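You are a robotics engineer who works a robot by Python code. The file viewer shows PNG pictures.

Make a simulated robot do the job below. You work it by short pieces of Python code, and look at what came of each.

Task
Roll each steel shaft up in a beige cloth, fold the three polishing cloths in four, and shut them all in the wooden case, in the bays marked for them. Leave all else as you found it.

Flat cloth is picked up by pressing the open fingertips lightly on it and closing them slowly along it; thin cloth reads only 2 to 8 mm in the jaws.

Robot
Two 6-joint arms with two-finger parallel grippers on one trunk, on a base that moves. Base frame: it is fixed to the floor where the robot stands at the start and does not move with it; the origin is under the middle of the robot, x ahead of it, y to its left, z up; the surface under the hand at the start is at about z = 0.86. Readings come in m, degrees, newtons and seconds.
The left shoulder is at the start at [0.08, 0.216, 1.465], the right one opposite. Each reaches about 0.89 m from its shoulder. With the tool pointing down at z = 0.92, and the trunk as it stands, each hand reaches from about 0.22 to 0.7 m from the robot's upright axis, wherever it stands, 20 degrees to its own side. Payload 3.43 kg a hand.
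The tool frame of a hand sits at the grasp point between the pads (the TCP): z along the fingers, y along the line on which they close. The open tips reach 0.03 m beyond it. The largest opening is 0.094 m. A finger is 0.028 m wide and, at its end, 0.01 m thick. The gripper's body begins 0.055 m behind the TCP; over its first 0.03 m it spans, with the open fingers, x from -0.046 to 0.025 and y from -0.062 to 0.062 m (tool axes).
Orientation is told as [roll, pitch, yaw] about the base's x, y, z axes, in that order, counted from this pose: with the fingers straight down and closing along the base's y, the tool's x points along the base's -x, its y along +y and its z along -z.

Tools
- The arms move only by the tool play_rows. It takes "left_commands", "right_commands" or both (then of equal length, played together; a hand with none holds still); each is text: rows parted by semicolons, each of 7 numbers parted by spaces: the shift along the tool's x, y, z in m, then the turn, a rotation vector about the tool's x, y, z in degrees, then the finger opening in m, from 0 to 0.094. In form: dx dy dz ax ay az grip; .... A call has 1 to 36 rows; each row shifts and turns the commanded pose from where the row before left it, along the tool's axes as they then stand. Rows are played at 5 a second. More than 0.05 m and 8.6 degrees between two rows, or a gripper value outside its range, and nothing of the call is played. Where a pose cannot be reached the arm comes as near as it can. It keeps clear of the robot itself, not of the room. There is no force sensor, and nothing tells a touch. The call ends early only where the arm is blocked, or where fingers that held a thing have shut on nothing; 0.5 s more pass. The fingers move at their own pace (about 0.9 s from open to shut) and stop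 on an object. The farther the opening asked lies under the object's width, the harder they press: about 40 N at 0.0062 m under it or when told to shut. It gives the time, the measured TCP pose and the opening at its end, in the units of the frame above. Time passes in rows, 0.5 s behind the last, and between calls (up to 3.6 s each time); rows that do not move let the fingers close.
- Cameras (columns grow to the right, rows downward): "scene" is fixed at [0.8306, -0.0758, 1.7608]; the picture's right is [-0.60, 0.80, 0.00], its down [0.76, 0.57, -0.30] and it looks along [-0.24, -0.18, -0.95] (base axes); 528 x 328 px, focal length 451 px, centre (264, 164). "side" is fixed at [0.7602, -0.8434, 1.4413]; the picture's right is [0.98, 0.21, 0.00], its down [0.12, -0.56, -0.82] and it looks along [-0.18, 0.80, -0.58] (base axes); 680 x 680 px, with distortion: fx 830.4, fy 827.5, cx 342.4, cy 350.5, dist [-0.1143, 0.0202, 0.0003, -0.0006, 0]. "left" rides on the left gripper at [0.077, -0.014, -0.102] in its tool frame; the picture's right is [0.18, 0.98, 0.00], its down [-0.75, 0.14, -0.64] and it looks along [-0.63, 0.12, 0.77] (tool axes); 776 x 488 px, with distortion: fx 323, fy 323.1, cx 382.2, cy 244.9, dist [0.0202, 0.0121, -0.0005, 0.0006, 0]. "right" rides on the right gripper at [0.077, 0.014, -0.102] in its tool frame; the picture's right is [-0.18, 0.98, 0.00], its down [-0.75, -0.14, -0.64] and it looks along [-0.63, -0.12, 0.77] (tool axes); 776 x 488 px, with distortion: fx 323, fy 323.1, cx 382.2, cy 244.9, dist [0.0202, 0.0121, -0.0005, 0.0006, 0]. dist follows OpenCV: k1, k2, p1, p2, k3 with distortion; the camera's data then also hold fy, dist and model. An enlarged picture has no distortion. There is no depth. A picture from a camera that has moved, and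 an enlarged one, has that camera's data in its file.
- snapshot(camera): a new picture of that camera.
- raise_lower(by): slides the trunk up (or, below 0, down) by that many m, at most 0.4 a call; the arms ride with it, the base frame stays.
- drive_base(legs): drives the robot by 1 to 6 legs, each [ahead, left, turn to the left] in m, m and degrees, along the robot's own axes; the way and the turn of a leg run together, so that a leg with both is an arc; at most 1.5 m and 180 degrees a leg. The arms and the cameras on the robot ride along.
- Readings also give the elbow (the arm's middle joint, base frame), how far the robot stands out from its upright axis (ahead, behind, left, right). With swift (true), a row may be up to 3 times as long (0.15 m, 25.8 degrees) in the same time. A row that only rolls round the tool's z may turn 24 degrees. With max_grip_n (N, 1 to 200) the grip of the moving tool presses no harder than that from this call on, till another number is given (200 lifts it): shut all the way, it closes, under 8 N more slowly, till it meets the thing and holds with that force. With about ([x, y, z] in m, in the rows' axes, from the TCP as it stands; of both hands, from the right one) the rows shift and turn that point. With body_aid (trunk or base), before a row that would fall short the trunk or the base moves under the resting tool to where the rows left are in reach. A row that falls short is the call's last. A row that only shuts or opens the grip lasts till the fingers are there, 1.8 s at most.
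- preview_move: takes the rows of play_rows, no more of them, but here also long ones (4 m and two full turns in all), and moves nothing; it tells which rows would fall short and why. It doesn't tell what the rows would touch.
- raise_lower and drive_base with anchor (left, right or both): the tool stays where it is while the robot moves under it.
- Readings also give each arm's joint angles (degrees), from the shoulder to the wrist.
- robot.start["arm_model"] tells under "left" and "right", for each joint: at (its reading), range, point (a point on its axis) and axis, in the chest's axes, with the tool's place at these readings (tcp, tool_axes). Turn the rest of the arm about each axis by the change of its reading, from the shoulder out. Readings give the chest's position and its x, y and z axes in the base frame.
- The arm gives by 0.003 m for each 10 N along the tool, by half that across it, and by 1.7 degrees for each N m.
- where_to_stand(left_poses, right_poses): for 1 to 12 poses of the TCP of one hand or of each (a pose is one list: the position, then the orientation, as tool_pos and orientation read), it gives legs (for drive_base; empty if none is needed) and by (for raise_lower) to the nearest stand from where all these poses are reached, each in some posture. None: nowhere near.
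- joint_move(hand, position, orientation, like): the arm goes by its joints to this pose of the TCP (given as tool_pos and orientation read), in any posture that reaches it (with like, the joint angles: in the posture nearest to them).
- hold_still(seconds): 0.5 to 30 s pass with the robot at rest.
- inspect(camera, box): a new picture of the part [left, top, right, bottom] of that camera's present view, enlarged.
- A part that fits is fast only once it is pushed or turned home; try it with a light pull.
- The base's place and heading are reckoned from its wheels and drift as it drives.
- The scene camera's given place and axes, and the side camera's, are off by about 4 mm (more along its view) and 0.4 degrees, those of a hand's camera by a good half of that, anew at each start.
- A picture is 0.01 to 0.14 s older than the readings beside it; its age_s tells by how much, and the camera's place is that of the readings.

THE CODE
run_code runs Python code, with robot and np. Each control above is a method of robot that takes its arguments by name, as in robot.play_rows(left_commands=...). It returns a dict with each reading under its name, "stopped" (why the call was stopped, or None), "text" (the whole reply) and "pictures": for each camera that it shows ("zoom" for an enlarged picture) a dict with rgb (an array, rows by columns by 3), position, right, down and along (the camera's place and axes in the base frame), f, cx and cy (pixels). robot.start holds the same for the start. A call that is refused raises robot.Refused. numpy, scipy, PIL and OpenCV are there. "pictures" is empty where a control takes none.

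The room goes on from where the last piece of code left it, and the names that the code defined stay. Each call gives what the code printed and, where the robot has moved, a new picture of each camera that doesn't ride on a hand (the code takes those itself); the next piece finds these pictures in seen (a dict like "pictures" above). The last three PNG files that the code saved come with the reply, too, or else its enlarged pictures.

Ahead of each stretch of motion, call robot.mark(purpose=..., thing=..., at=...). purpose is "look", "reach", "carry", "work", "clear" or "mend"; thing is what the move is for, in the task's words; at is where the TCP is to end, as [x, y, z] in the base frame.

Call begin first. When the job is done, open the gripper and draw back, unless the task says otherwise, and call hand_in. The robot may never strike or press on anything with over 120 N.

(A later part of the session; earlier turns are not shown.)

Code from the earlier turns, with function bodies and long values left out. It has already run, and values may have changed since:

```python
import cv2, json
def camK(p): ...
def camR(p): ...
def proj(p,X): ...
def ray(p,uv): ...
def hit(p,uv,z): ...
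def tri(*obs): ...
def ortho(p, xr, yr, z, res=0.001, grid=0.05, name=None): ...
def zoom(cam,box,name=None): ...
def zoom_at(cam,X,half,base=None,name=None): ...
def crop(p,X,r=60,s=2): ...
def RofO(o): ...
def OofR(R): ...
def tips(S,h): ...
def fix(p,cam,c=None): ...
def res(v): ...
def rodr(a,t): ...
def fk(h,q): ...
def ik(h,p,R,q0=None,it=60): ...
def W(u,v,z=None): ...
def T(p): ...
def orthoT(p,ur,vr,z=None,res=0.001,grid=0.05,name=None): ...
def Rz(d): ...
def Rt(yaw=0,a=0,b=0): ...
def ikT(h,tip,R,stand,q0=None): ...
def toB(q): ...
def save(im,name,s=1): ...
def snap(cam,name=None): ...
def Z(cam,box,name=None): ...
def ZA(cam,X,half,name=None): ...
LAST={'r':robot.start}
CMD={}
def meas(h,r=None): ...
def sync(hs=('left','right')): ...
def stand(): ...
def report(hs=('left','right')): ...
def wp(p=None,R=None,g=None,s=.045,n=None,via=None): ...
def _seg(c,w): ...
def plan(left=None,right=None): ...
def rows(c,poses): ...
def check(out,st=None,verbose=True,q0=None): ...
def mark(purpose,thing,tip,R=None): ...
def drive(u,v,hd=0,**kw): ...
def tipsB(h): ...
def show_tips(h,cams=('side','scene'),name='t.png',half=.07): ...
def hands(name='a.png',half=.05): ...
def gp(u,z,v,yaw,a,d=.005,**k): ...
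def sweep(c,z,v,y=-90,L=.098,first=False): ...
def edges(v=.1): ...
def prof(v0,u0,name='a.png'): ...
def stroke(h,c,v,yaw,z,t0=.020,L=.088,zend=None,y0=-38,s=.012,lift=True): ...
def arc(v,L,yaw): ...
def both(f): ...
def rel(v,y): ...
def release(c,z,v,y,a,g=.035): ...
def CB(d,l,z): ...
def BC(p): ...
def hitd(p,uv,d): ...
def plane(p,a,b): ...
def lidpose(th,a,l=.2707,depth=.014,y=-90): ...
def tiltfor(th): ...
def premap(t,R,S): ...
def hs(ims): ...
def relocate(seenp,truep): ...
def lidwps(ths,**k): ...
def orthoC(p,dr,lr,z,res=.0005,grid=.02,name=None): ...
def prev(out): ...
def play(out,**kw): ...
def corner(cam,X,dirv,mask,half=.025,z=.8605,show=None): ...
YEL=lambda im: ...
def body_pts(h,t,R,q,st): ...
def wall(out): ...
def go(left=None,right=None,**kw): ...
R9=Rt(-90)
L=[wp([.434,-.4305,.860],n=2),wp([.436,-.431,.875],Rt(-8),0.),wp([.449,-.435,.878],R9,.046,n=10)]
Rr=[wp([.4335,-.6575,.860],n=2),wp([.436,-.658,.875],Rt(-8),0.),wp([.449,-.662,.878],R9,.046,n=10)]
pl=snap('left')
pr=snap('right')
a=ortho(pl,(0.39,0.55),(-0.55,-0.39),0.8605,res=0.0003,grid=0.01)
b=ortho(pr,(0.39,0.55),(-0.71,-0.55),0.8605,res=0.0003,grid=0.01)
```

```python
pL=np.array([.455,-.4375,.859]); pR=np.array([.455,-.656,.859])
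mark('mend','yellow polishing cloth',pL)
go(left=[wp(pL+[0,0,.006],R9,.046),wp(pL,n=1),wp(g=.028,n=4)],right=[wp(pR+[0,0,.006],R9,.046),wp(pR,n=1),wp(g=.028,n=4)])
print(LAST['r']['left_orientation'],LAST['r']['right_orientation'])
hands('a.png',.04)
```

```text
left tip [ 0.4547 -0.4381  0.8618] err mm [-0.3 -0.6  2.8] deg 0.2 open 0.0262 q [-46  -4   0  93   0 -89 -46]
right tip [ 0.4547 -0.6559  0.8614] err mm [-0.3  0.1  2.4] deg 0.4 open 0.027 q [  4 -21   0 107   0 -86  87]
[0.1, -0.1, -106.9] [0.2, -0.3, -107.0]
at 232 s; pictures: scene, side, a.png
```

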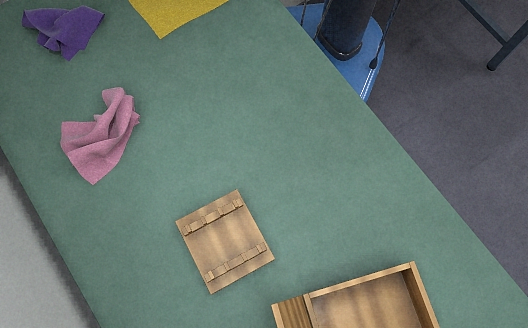

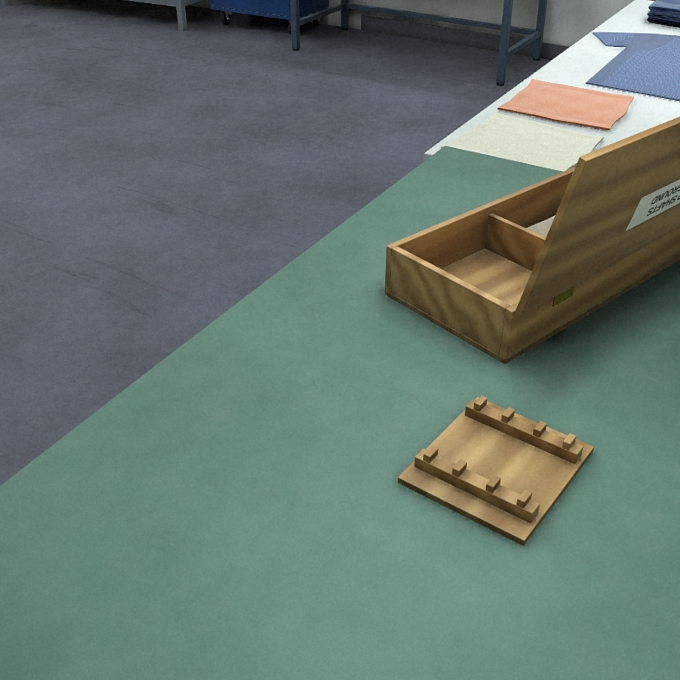

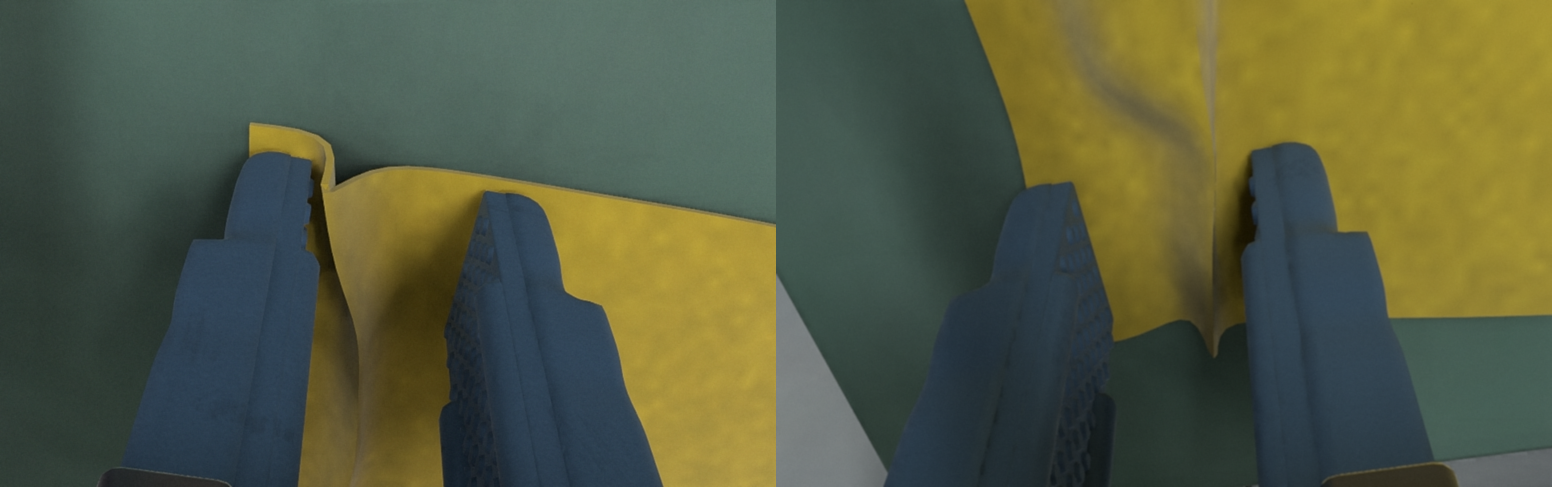

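```python
go(left=[wp(g=0.,n=4),wp(n=2)],right=[wp(g=0.,n=4),wp(n=2)])
hands('a.png',.04)
pl=snap('left'); pr=snap('right')
save(np.hstack([pl['rgb'],pr['rgb']]),'b.png')
```

```text
left tip [ 0.4549 -0.4381  0.8618] err mm [-0.1 -0.6  2.8] deg 0.1 open 0.0022 q [-46  -4   0  93   0 -89 -46]
right tip [ 0.4544 -0.6558  0.8613] err mm [-0.6  0.2  2.3] deg 0.2 open 0.0027 q [  5 -21   0 107   0 -86  87]
at 235 s; pictures: scene, side, a.png, b.png
```

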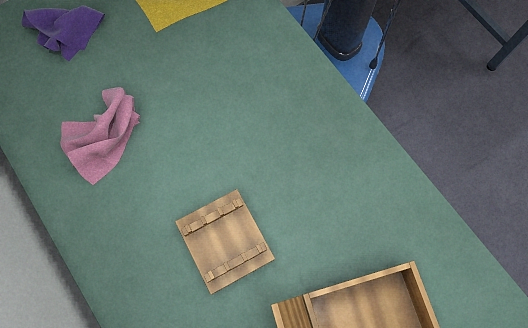

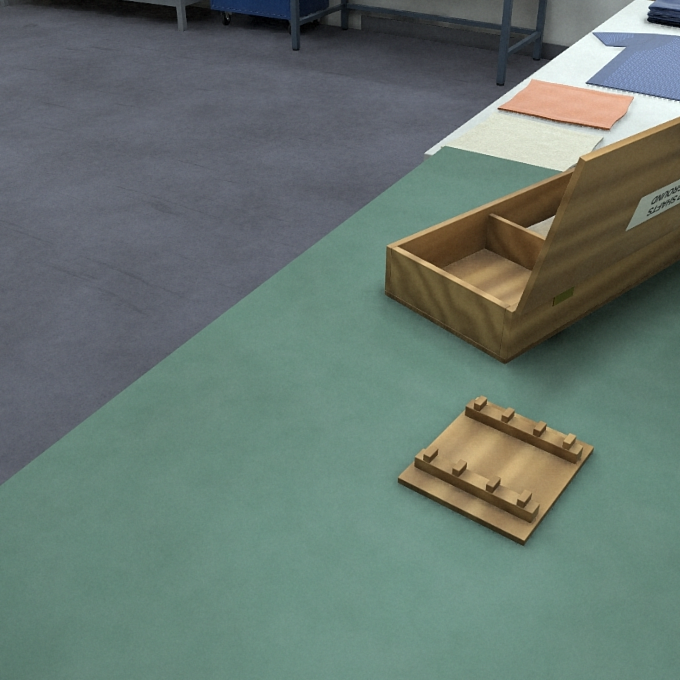

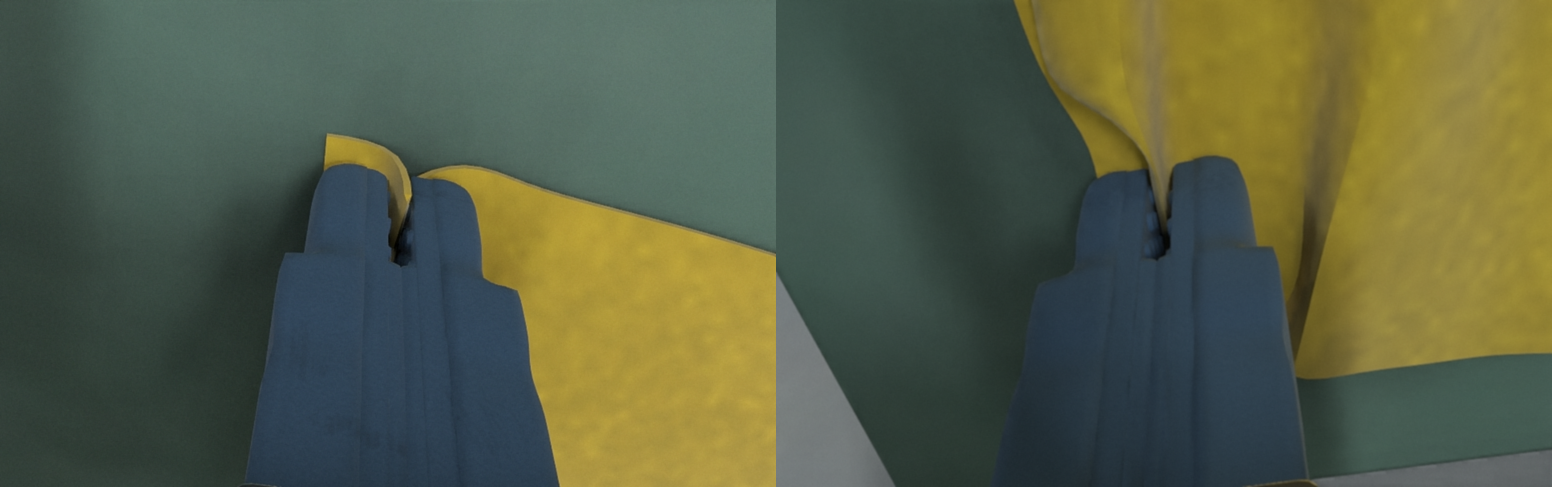

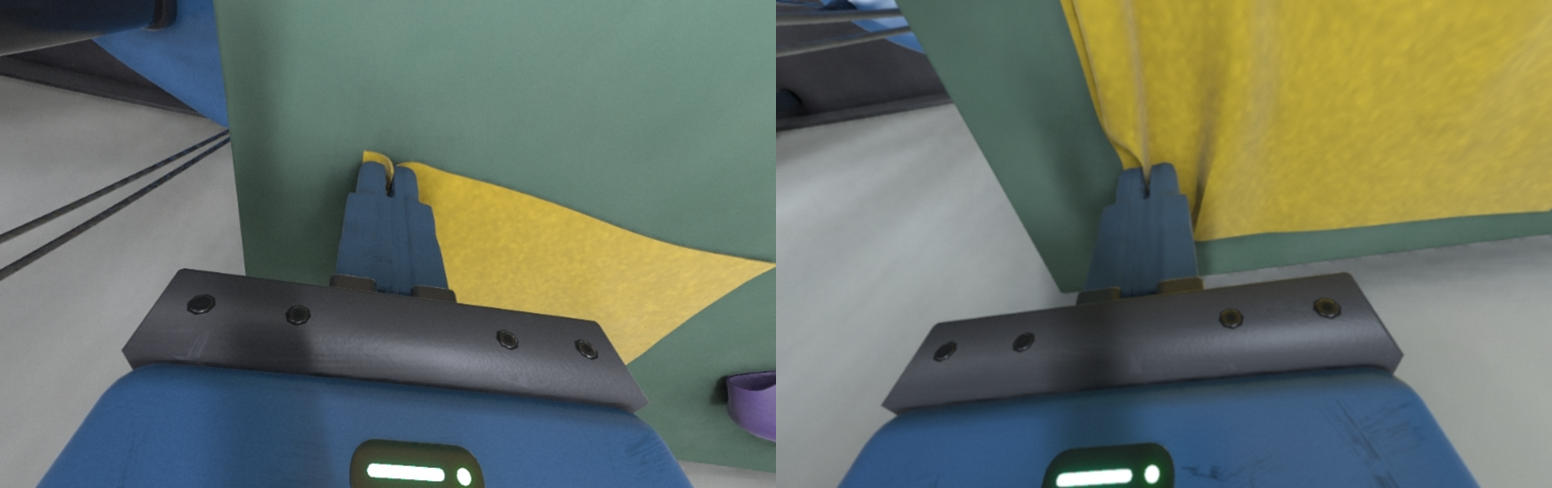

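```python
ps=snap('scene')
a=ortho(pl,(0.39,0.75),(-0.72,-0.38),0.8605,res=0.0006,grid=0.02)
b=ortho(pr,(0.39,0.75),(-0.72,-0.38),0.8605,res=0.0006,grid=0.02)
c=ortho(ps,(0.39,0.75),(-0.72,-0.38),0.8605,res=0.0006,grid=0.02)
save(np.hstack([a,b,c]),'a.png')
```

```text
at 235 s; pictures: a.png
```

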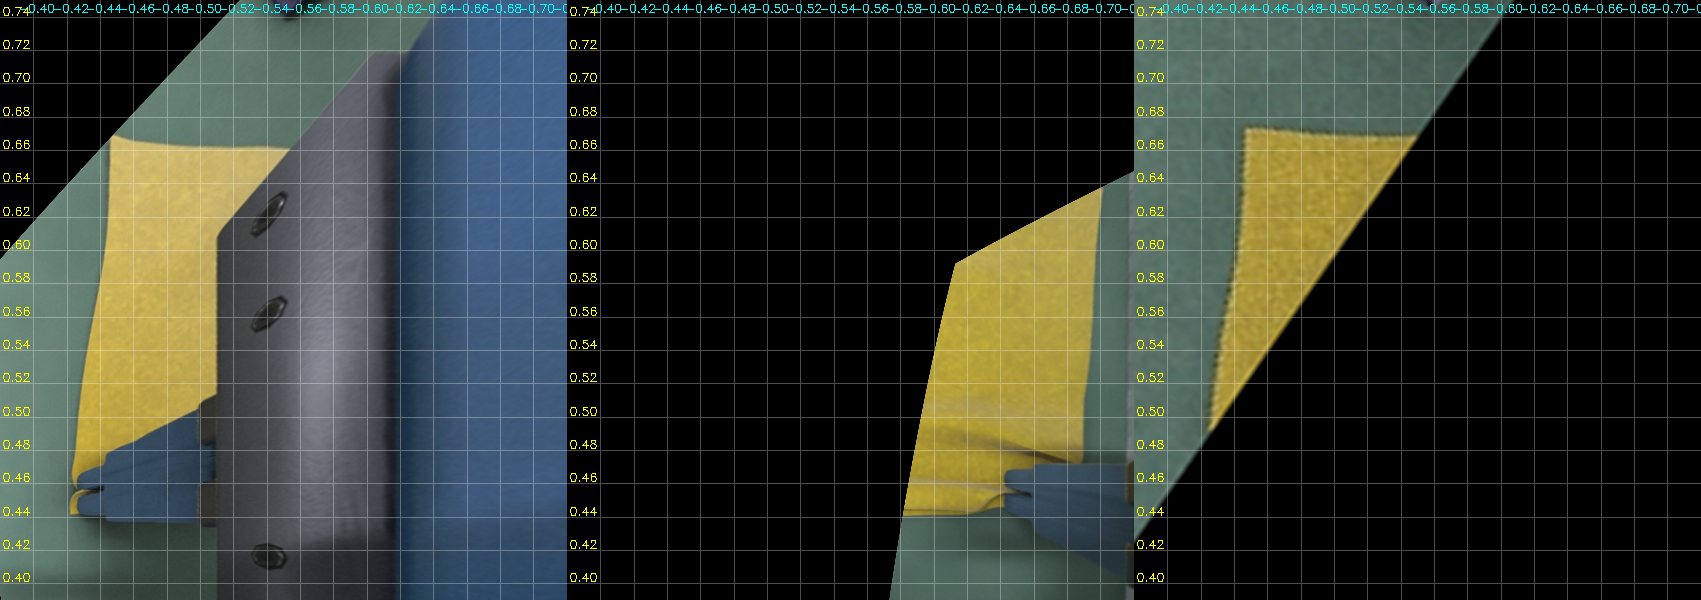

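```python
mark('work','yellow polishing cloth',[.625,-.462,.872])
L=[wp([.468,-.439,.890],s=.03),wp([.585,-.456,.918],Rt(-94,-8,-3),via=[[.495,-.442,.945],[.555,-.451,.95]],s=.03)]
Rr=[wp([.466,-.657,.890],s=.03),wp([.570,-.674,.918],Rt(-94,-8,-7),via=[[.49,-.66,.945],[.543,-.669,.95]],s=.03)]
out=plan(L,Rr); print(wall(out)); check(out)
go(L,Rr)
pl=snap('left'); pr=snap('right'); ps=snap('scene')
save(np.hstack([pl['rgb'],pr['rgb']]),'b.png')
save(np.hstack([ortho(p,(0.45,0.75),(-0.74,-0.40),0.8605,res=0.0006,grid=0.02) for p in(pl,pr,ps)]),'a.png')
```

```text
(np.float64(-0.7274231483764247), np.float64(0.6756501569586033))
left 7 rows; short: [] max joint step 9 elbow min 76.0 wrist -103.0 -91.0
right 7 rows; short: [] max joint step 8 elbow min 95.0 wrist -107.0 -89.0
left tip [ 0.5846 -0.456   0.9185] err mm [-0.4  0.   0.5] deg 0.5 open 0.0022 q [-32  17   0  77   6 -99 -63]
right tip [ 0.5689 -0.6734  0.9186] err mm [-1.1  0.6  0.6] deg 0.3 open 0.0027 q [   2    2    0   96   -7 -105   93]
at 237 s; pictures: scene, side, b.png, a.png
```

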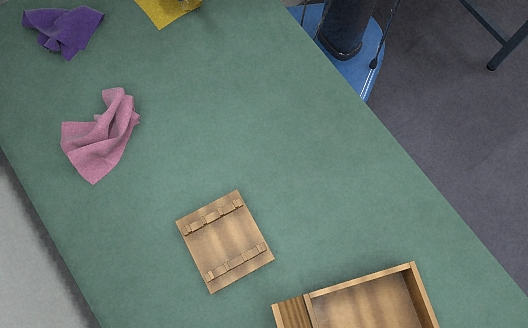

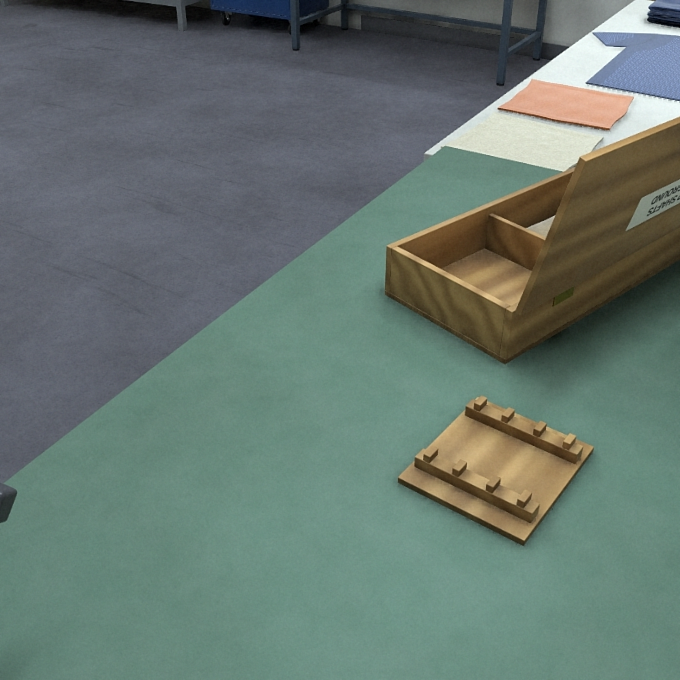

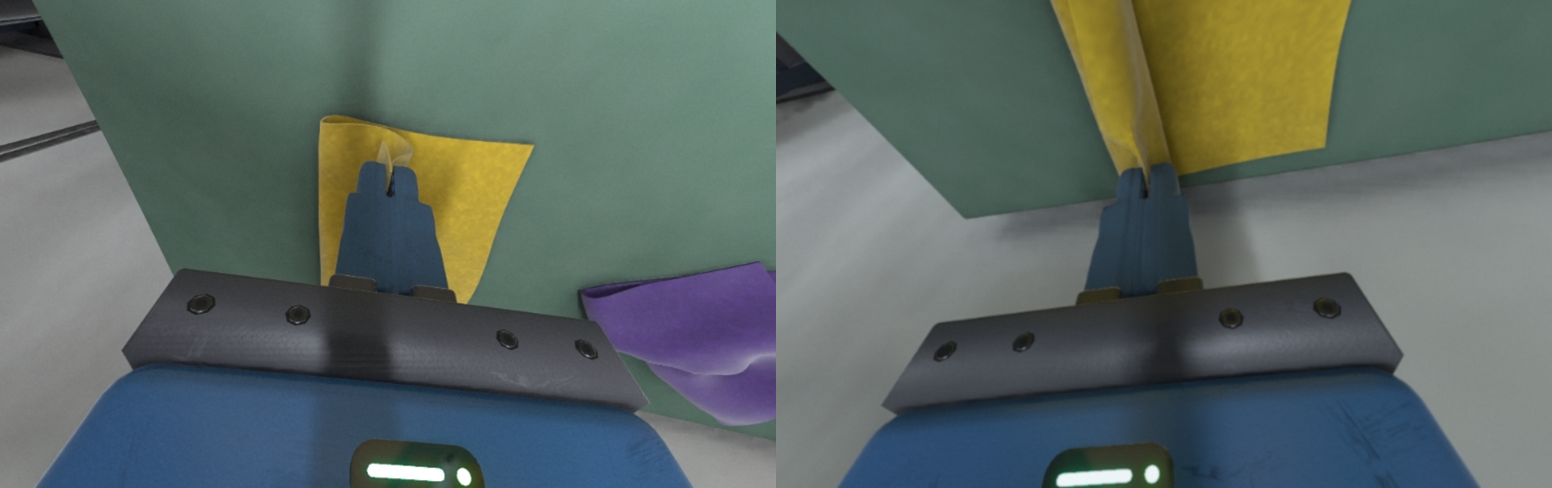

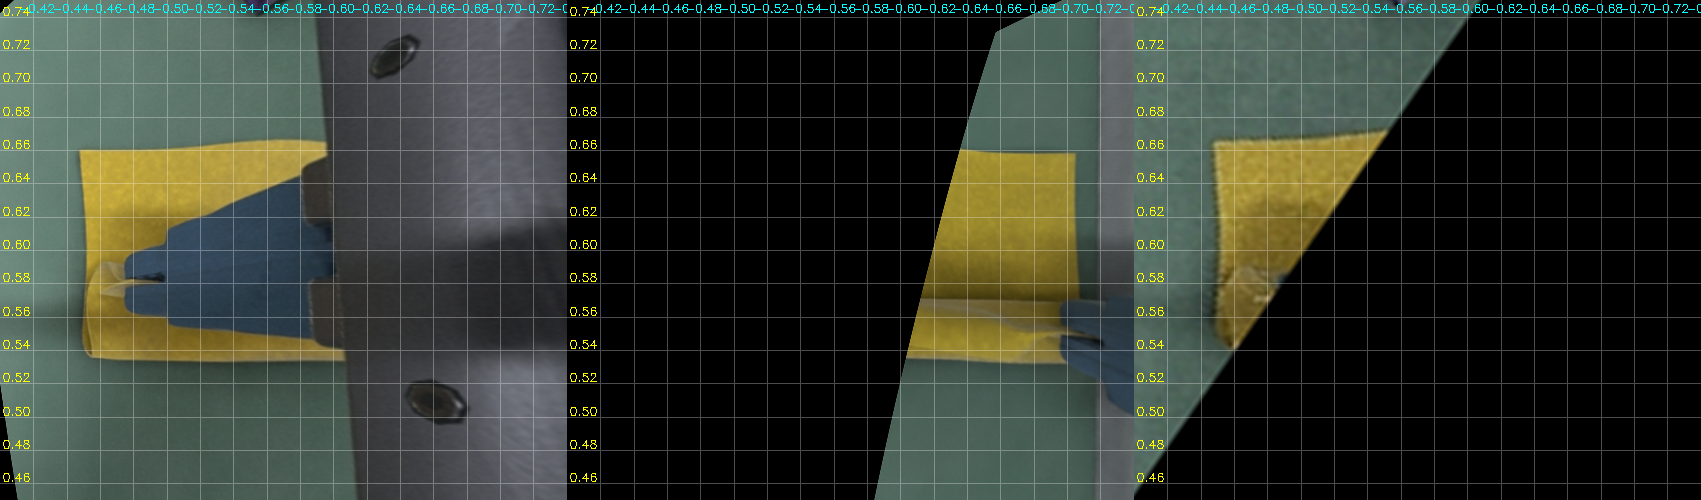

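```python
L=[wp([.607,-.4655,.873],Rt(-91,-13,-3),via=[[.602,-.462,.898]],s=.02),wp([.620,-.4655,.874],g=.03,n=3)]
Rr=[wp([.604,-.6845,.873],Rt(-91,-12,-9),via=[[.596,-.681,.898]],s=.02),wp([.617,-.6845,.874],g=.03,n=3)]
out=plan(L,Rr); print(wall(out)); check(out)
go(L,Rr)
pl=snap('left'); pr=snap('right'); ps=snap('scene')
save(np.hstack([pl['rgb'],pr['rgb']]),'b.png')
hands('a.png',.05)
```

```text
(np.float64(-0.7345990331752783), np.float64(0.7307479321310025))
left 6 rows; short: [] max joint step 9 elbow min 48.0 wrist -96.0 -88.0
right 6 rows; short: [] max joint step 7 elbow min 73.0 wrist -104.0 -98.0
left tip [ 0.6197 -0.4653  0.8744] err mm [-0.3  0.2  0.4] deg 0.2 open 0.0302 q [-30  29   0  49   9 -88 -64]
right tip [ 0.6168 -0.685   0.8743] err mm [-0.2 -0.5  0.3] deg 0.3 open 0.0295 q [  2  13   0  73  -9 -98  91]
at 239 s; pictures: scene, side, b.png, a.png
```

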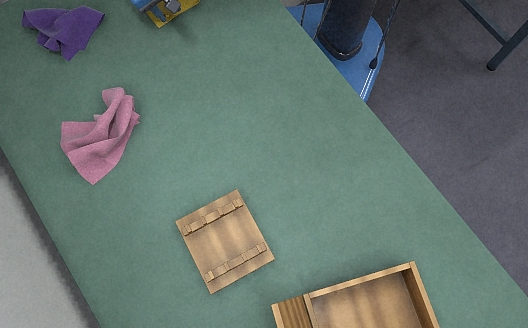

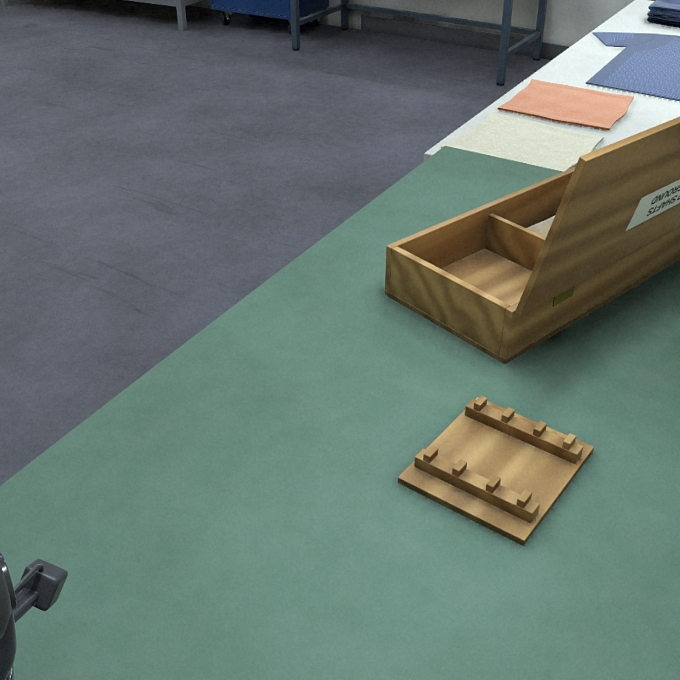

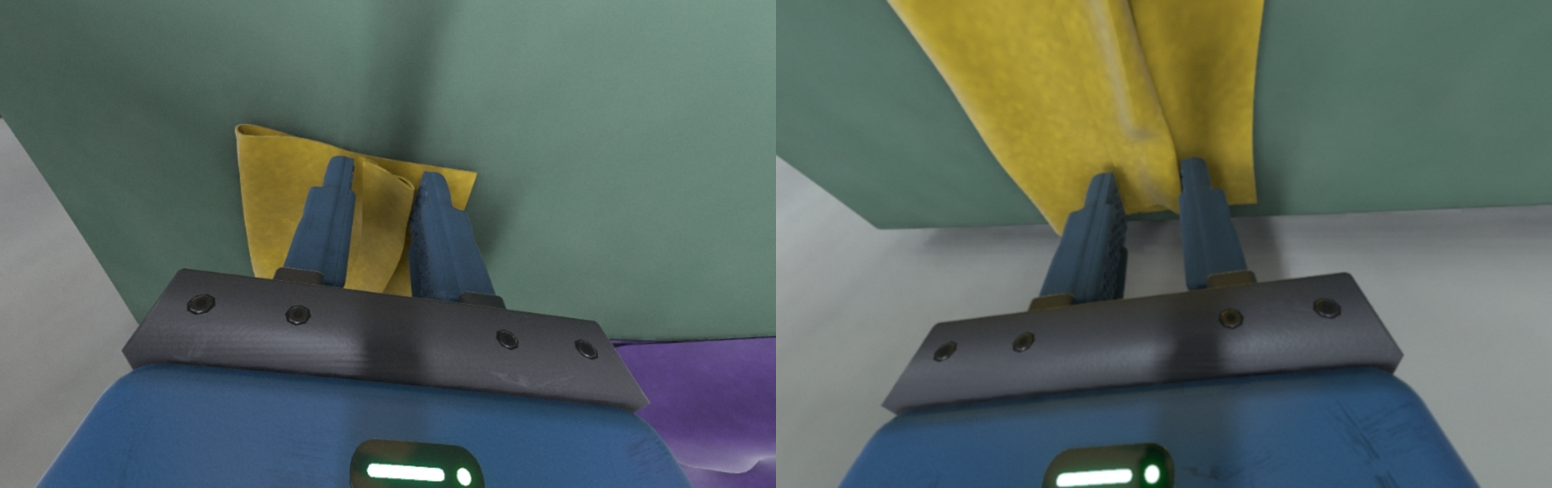

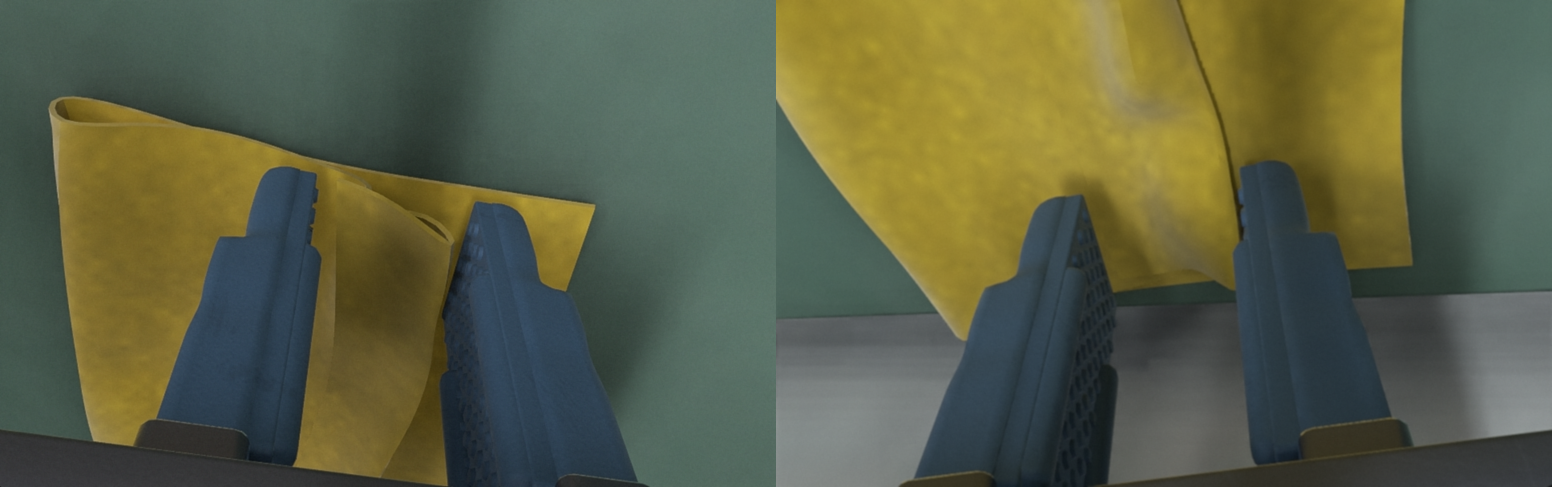

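```python
mark('clear','yellow polishing cloth',[.67,-.4655,.90])
L=[wp([.658,-.4655,.874],Rt(-91,-4,-3),g=.042,n=3),wp([.678,-.4655,.895],Rt(-91,0,-3),n=2)]
Rr=[wp([.655,-.6845,.874],Rt(-91,-4,-9),g=.042,n=3),wp([.672,-.68,.895],Rt(-91,0,-9),n=2)]
out=plan(L,Rr); print(wall(out)); check(out)
go(L,Rr)
pl=snap('left'); pr=snap('right'); ps=snap('scene')
save(np.hstack([pl['rgb'],pr['rgb']]),'b.png')
save(np.hstack([ortho(p,(0.48,0.75),(-0.74,-0.40),0.8615,res=0.0006,grid=0.02) for p in(pl,pr,ps)]),'a.png')
```

```text
(np.float64(-0.7344700251792227), np.float64(0.7519905570996963))
left 5 rows; short: [] max joint step 3 elbow min 49.0 wrist -86.0 -81.0
right 5 rows; short: [] max joint step 3 elbow min 73.0 wrist -96.0 -90.0
left tip [ 0.6783 -0.4651  0.8949] err mm [ 0.3  0.4 -0.1] deg 0.3 open 0.0421 q [-30  28   0  55   2 -82 -64]
right tip [ 0.6718 -0.6804  0.8951] err mm [-0.2 -0.4  0.1] deg 0.4 open 0.0416 q [  2  13   0  77  -9 -91  91]
at 241 s; pictures: scene, side, b.png, a.png
```

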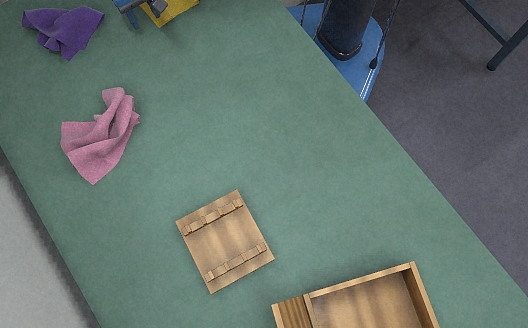

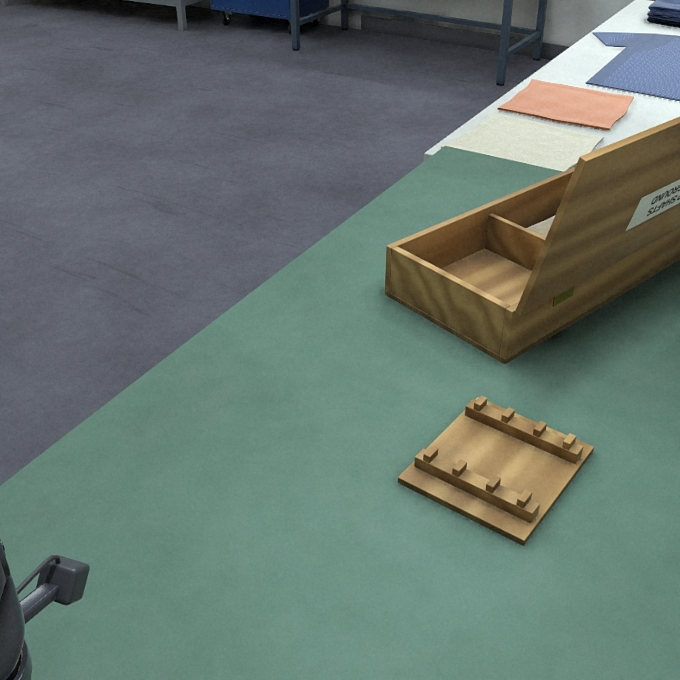

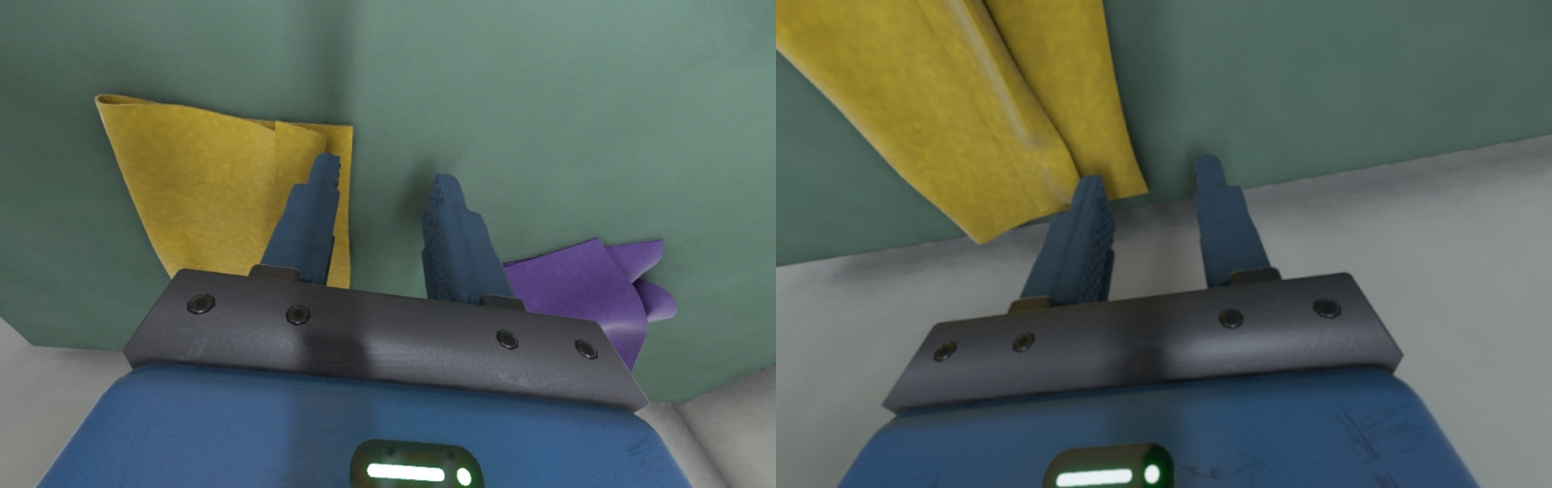

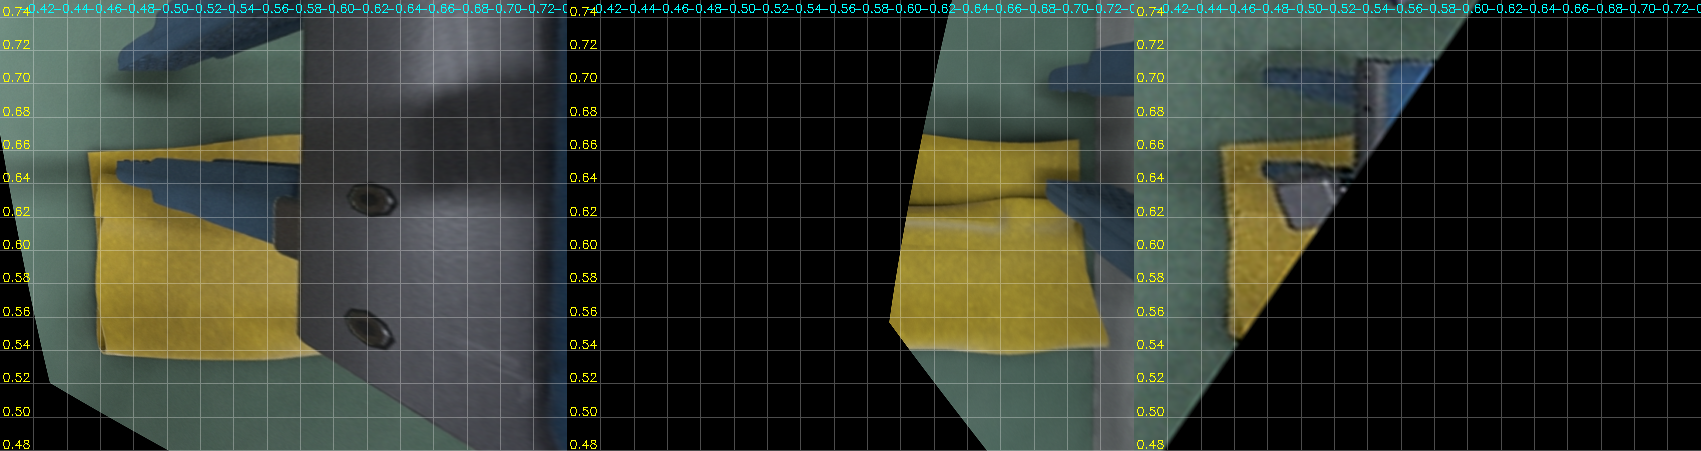

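```python
a=ZA('left',[.63,-.47,.865],.04)['rgb']; b=ZA('right',[.62,-.68,.865],.04)['rgb']; c=ZA('right',[.62,-.63,.865],.04)['rgb']; d=ZA('left',[.57,-.46,.865],.05)['rgb']
def enh(x):
    x=x.astype(float); g=x.mean(2,keepdims=True); return np.clip((x/255)**1.0*255*1.3,0,255).astype(np.uint8)
save(np.vstack([np.hstack([a,b]),np.hstack([d,c])]),'a.png')
```

```text
at 241 s; pictures: a.png
```

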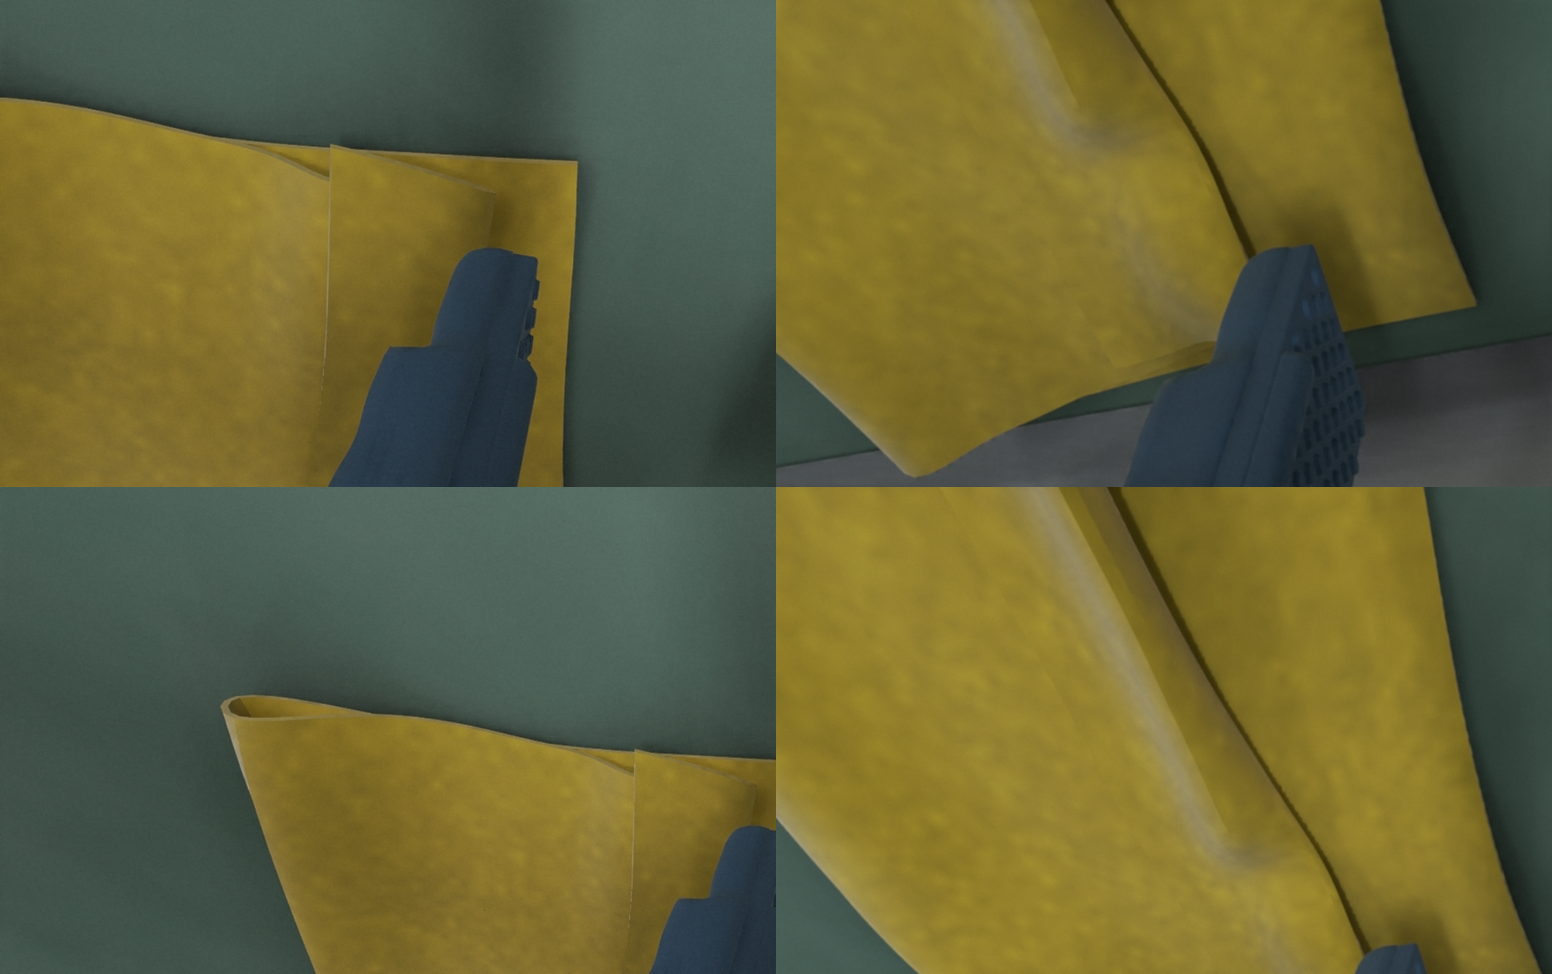

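```python
def enh(x,s=3.,sig=25):
    g=x.astype(np.float32); m=cv2.GaussianBlur(g,(0,0),sig); g=cv2.GaussianBlur(g,(0,0),1.)
    return np.clip(m*1.1+(g-m)*s,0,255).astype(np.uint8)
a=ZA('left',[.625,-.462,.866],.018)['rgb']; b=ZA('right',[.615,-.69,.865],.022)['rgb']; c=ZA('right',[.612,-.65,.865],.025)['rgb']; d=ZA('right',[.612,-.615,.865],.025)['rgb']
save(np.vstack([np.hstack([enh(a),enh(b)]),np.hstack([enh(d),enh(c)])]),'a.png')
save(np.hstack([enh(pl['rgb'],2),enh(pr['rgb'],2.5)]),'b.png')
```

```text
at 241 s; pictures: a.png, b.png
```

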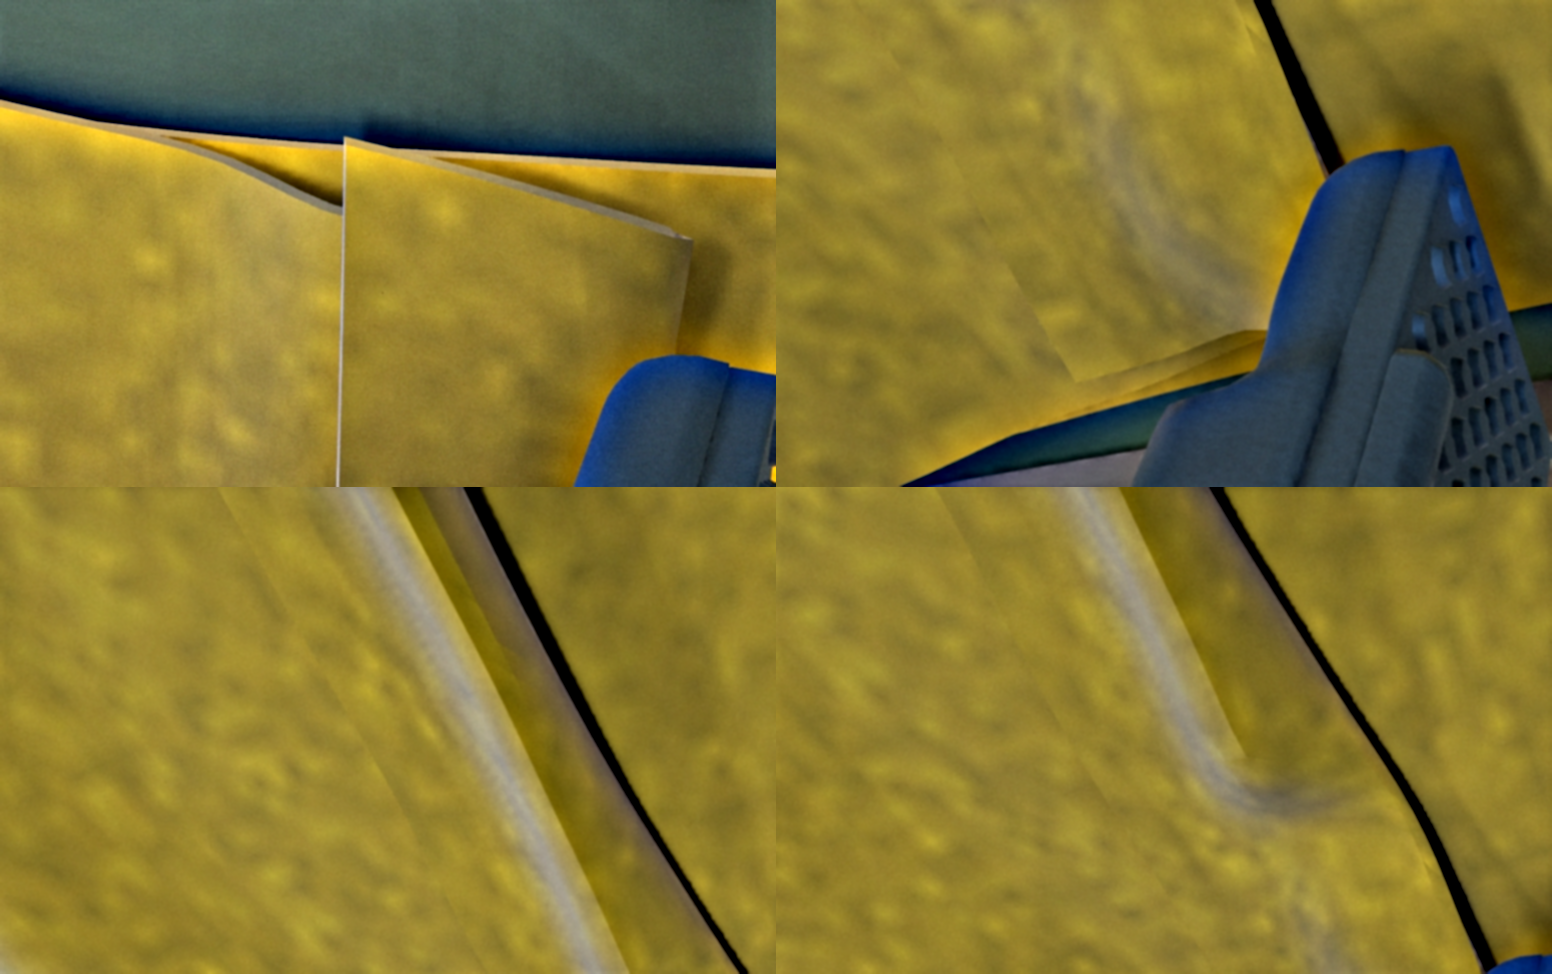

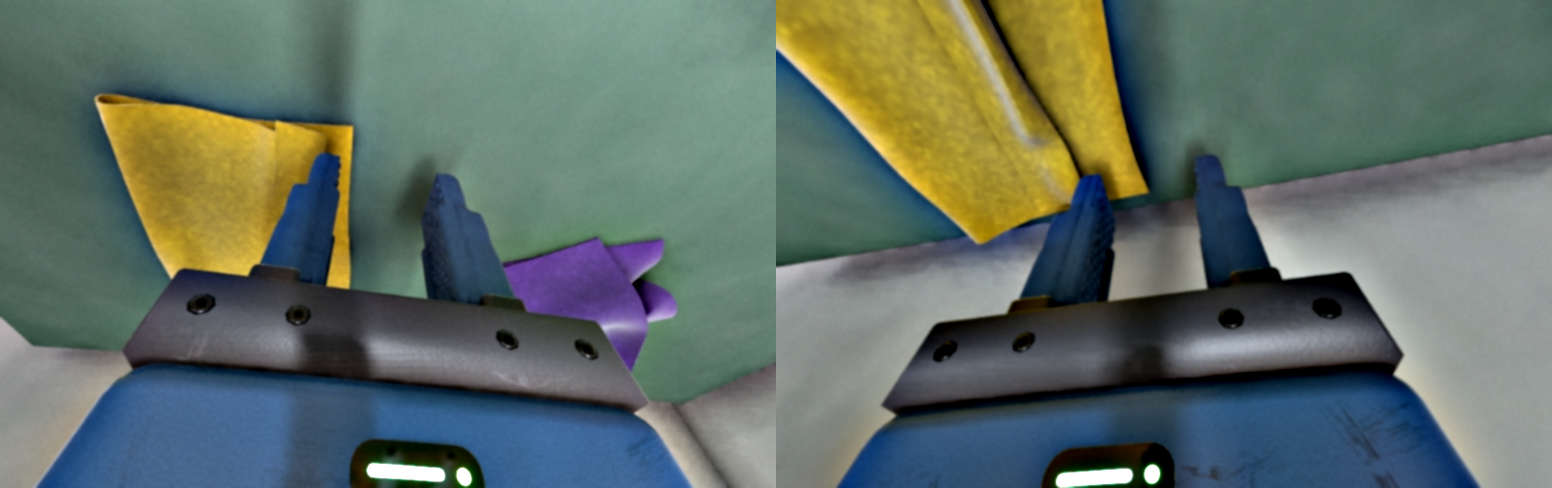

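```python
def RV(yaw,a=0,lean=0,flip=False):
    "pair frame turned by yaw (0: hands side by side along v, closing along u). a: fingers lean forward; lean: fingers lean to +v of the pair frame"
    return Rz(yaw)@Rt(90 if flip else -90,a,lean)
def pair(c,yaw,sp,V,a=0):
    c=np.array(c,float); e=Rz(yaw)@np.array([0,1.,0])
    return (c+e*sp/2,RV(yaw,a,-V)),(c-e*sp/2,RV(yaw,a,V,True))
for yaw in(-30,0):
  for sp,V in[(.09,10),(.09,15),(.09,20),(.09,25),(.10,15)]:
    (tl,Rl),(tr,Rr_)=pair([.56,-.40,.862],yaw,sp,V)
    (tl0,_),(tr0,_)=pair([.56,-.42,.92],yaw,.25,V)
    out=plan([wp([.6,-.35,.92],Rt(-90),.04,s=.1),wp(tl0,Rl,s=.1),wp(tl,s=.03)],[wp([.58,-.58,.92],Rt(0),.04,s=.1),wp(tr0,Rr_,s=.1),wp(tr,s=.03)])
    print(yaw,sp,V,len(out['left']),prev(out)[:300].replace('\n',' | '))
```

```text
-30 0.09 10 24 every row is in reach
-30 0.09 15 24 every row is in reach
-30 0.09 20 24 every row is in reach
-30 0.09 25 24 every row is in reach
-30 0.1 15 24 every row is in reach
0 0.09 10 27 every row is in reach
0 0.09 15 27 every row is in reach
0 0.09 20 28 every row is in reach
0 0.09 25 28 every row is in reach
0 0.1 15 27 every row is in reach
at 241 s; pictures: scene, side
```

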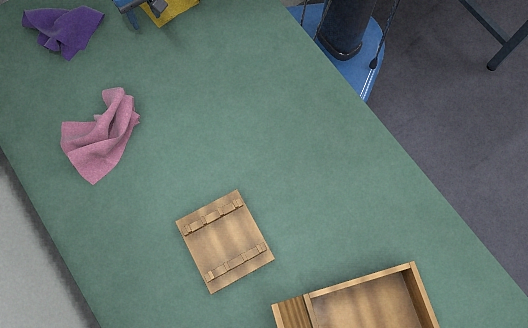

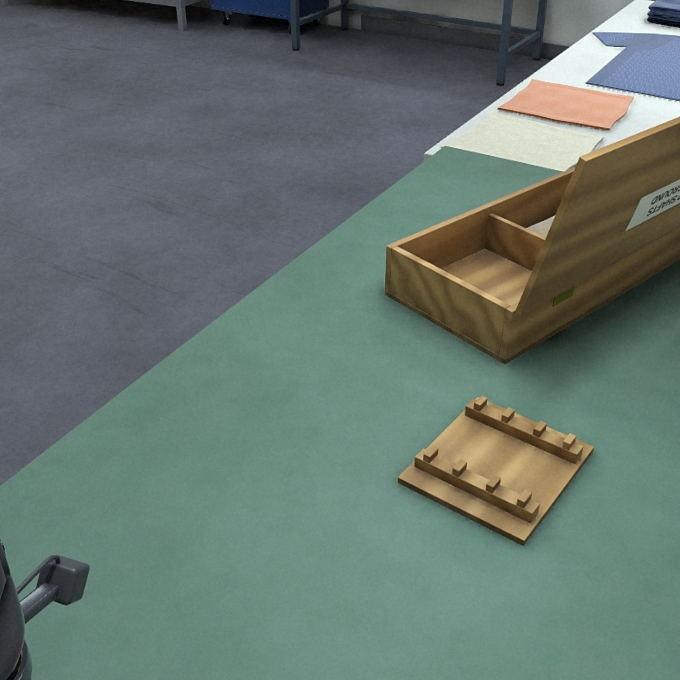

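```python
for yaw in(0,):
  for sp,V in[(.03,0),(.09,0),(.09,3),(.09,6),(.10,0),(.11,0),(.12,0),(.13,0),(.07,10),(.08,10)]:
    (tl,Rl),(tr,Rr_)=pair([.56,-.40,.862],yaw,sp,V)
    (tl0,_),(tr0,_)=pair([.56,-.42,.92],yaw,.25,V)
    out=plan([wp([.6,-.35,.92],Rt(-90),.04,s=.1),wp(tl0,Rl,s=.1),wp(tl,s=.02)],[wp([.58,-.58,.92],Rt(0),.04,s=.1),wp(tr0,Rr_,s=.1),wp(tr,s=.02)])
    print(yaw,sp,V,len(out['left']),prev(out)[:500].replace('\n',' | '))
```

```text
0 0.03 0 31 left hand would fall short: row 30 (row 30: the arm would meet the other arm; short by 0.007 m and 0.0 degrees; another posture of the arm reaches the last pose; with body_aid the robot looks for a place from which the rows are in reach) | right hand would fall short: row 30 (row 30: the arm would meet the other arm; short by 0.01 m and 0.0 degrees; no clear posture reaches the last pose from here; it does with the base 0.1 m ahead and 0.0 to the left; it does with the tool turned by [14.0, -4.0, 
0 0.09 0 29 every row is in reach
0 0.09 3 29 every row is in reach
0 0.09 6 29 every row is in reach
0 0.1 0 29 every row is in reach
0 0.11 0 29 every row is in reach
0 0.12 0 29 every row is in reach
0 0.13 0 28 every row is in reach
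0 0.07 10 30 every row is in reach
0 0.08 10 29 every row is in reach
at 241 s; pictures: scene, side
```

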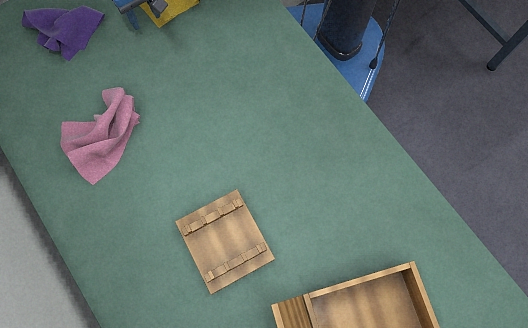

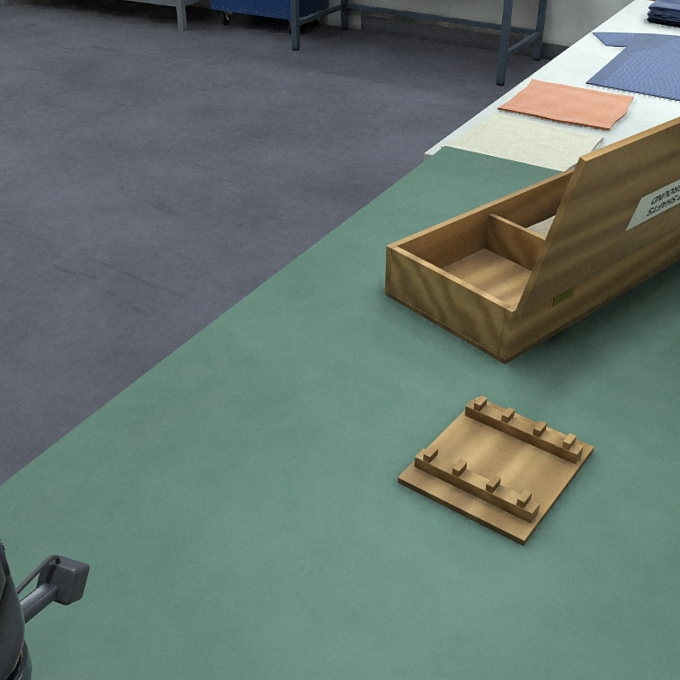

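```python
a=ortho(pl,(0.50,0.60),(-0.56,-0.43),0.867,res=0.0003,grid=0.01); b=ortho(pr,(0.50,0.60),(-0.73,-0.60),0.867,res=0.0003,grid=0.01)
save(np.hstack([a,b]),'b.png')
pL=np.array([.562,-.478,.861]); pR=np.array([.564,-.665,.861])
mark('mend','yellow polishing cloth',pL)
sync()
go([wp(pL+[0,0,.016],R9,.038,via=[pL+[.01,0,.04]])],[wp(pR+[0,0,.016],R9,.038,via=[pR+[.01,0,.04]])])
pl=snap('left'); pr=snap('right')
a=ortho(pl,(0.50,0.68),(-0.56,-0.43),0.867,res=0.0003,grid=0.01); b=ortho(pr,(0.50,0.68),(-0.73,-0.60),0.867,res=0.0003,grid=0.01)
save(np.hstack([a,b]),'a.png'); hands('c.png',.05)
```

```text
left tip [ 0.5612 -0.4774  0.8779] err mm [-0.8  0.6  0.9] deg 0.1 open 0.0392 q [-39  13   0  76   0 -88 -52]
right tip [ 0.5632 -0.6652  0.877 ] err mm [-0.8 -0.2  0. ] deg 0.3 open 0.0386 q [  6  -4   0  95   0 -92  86]
at 242 s; pictures: scene, side, b.png, a.png, c.png
```

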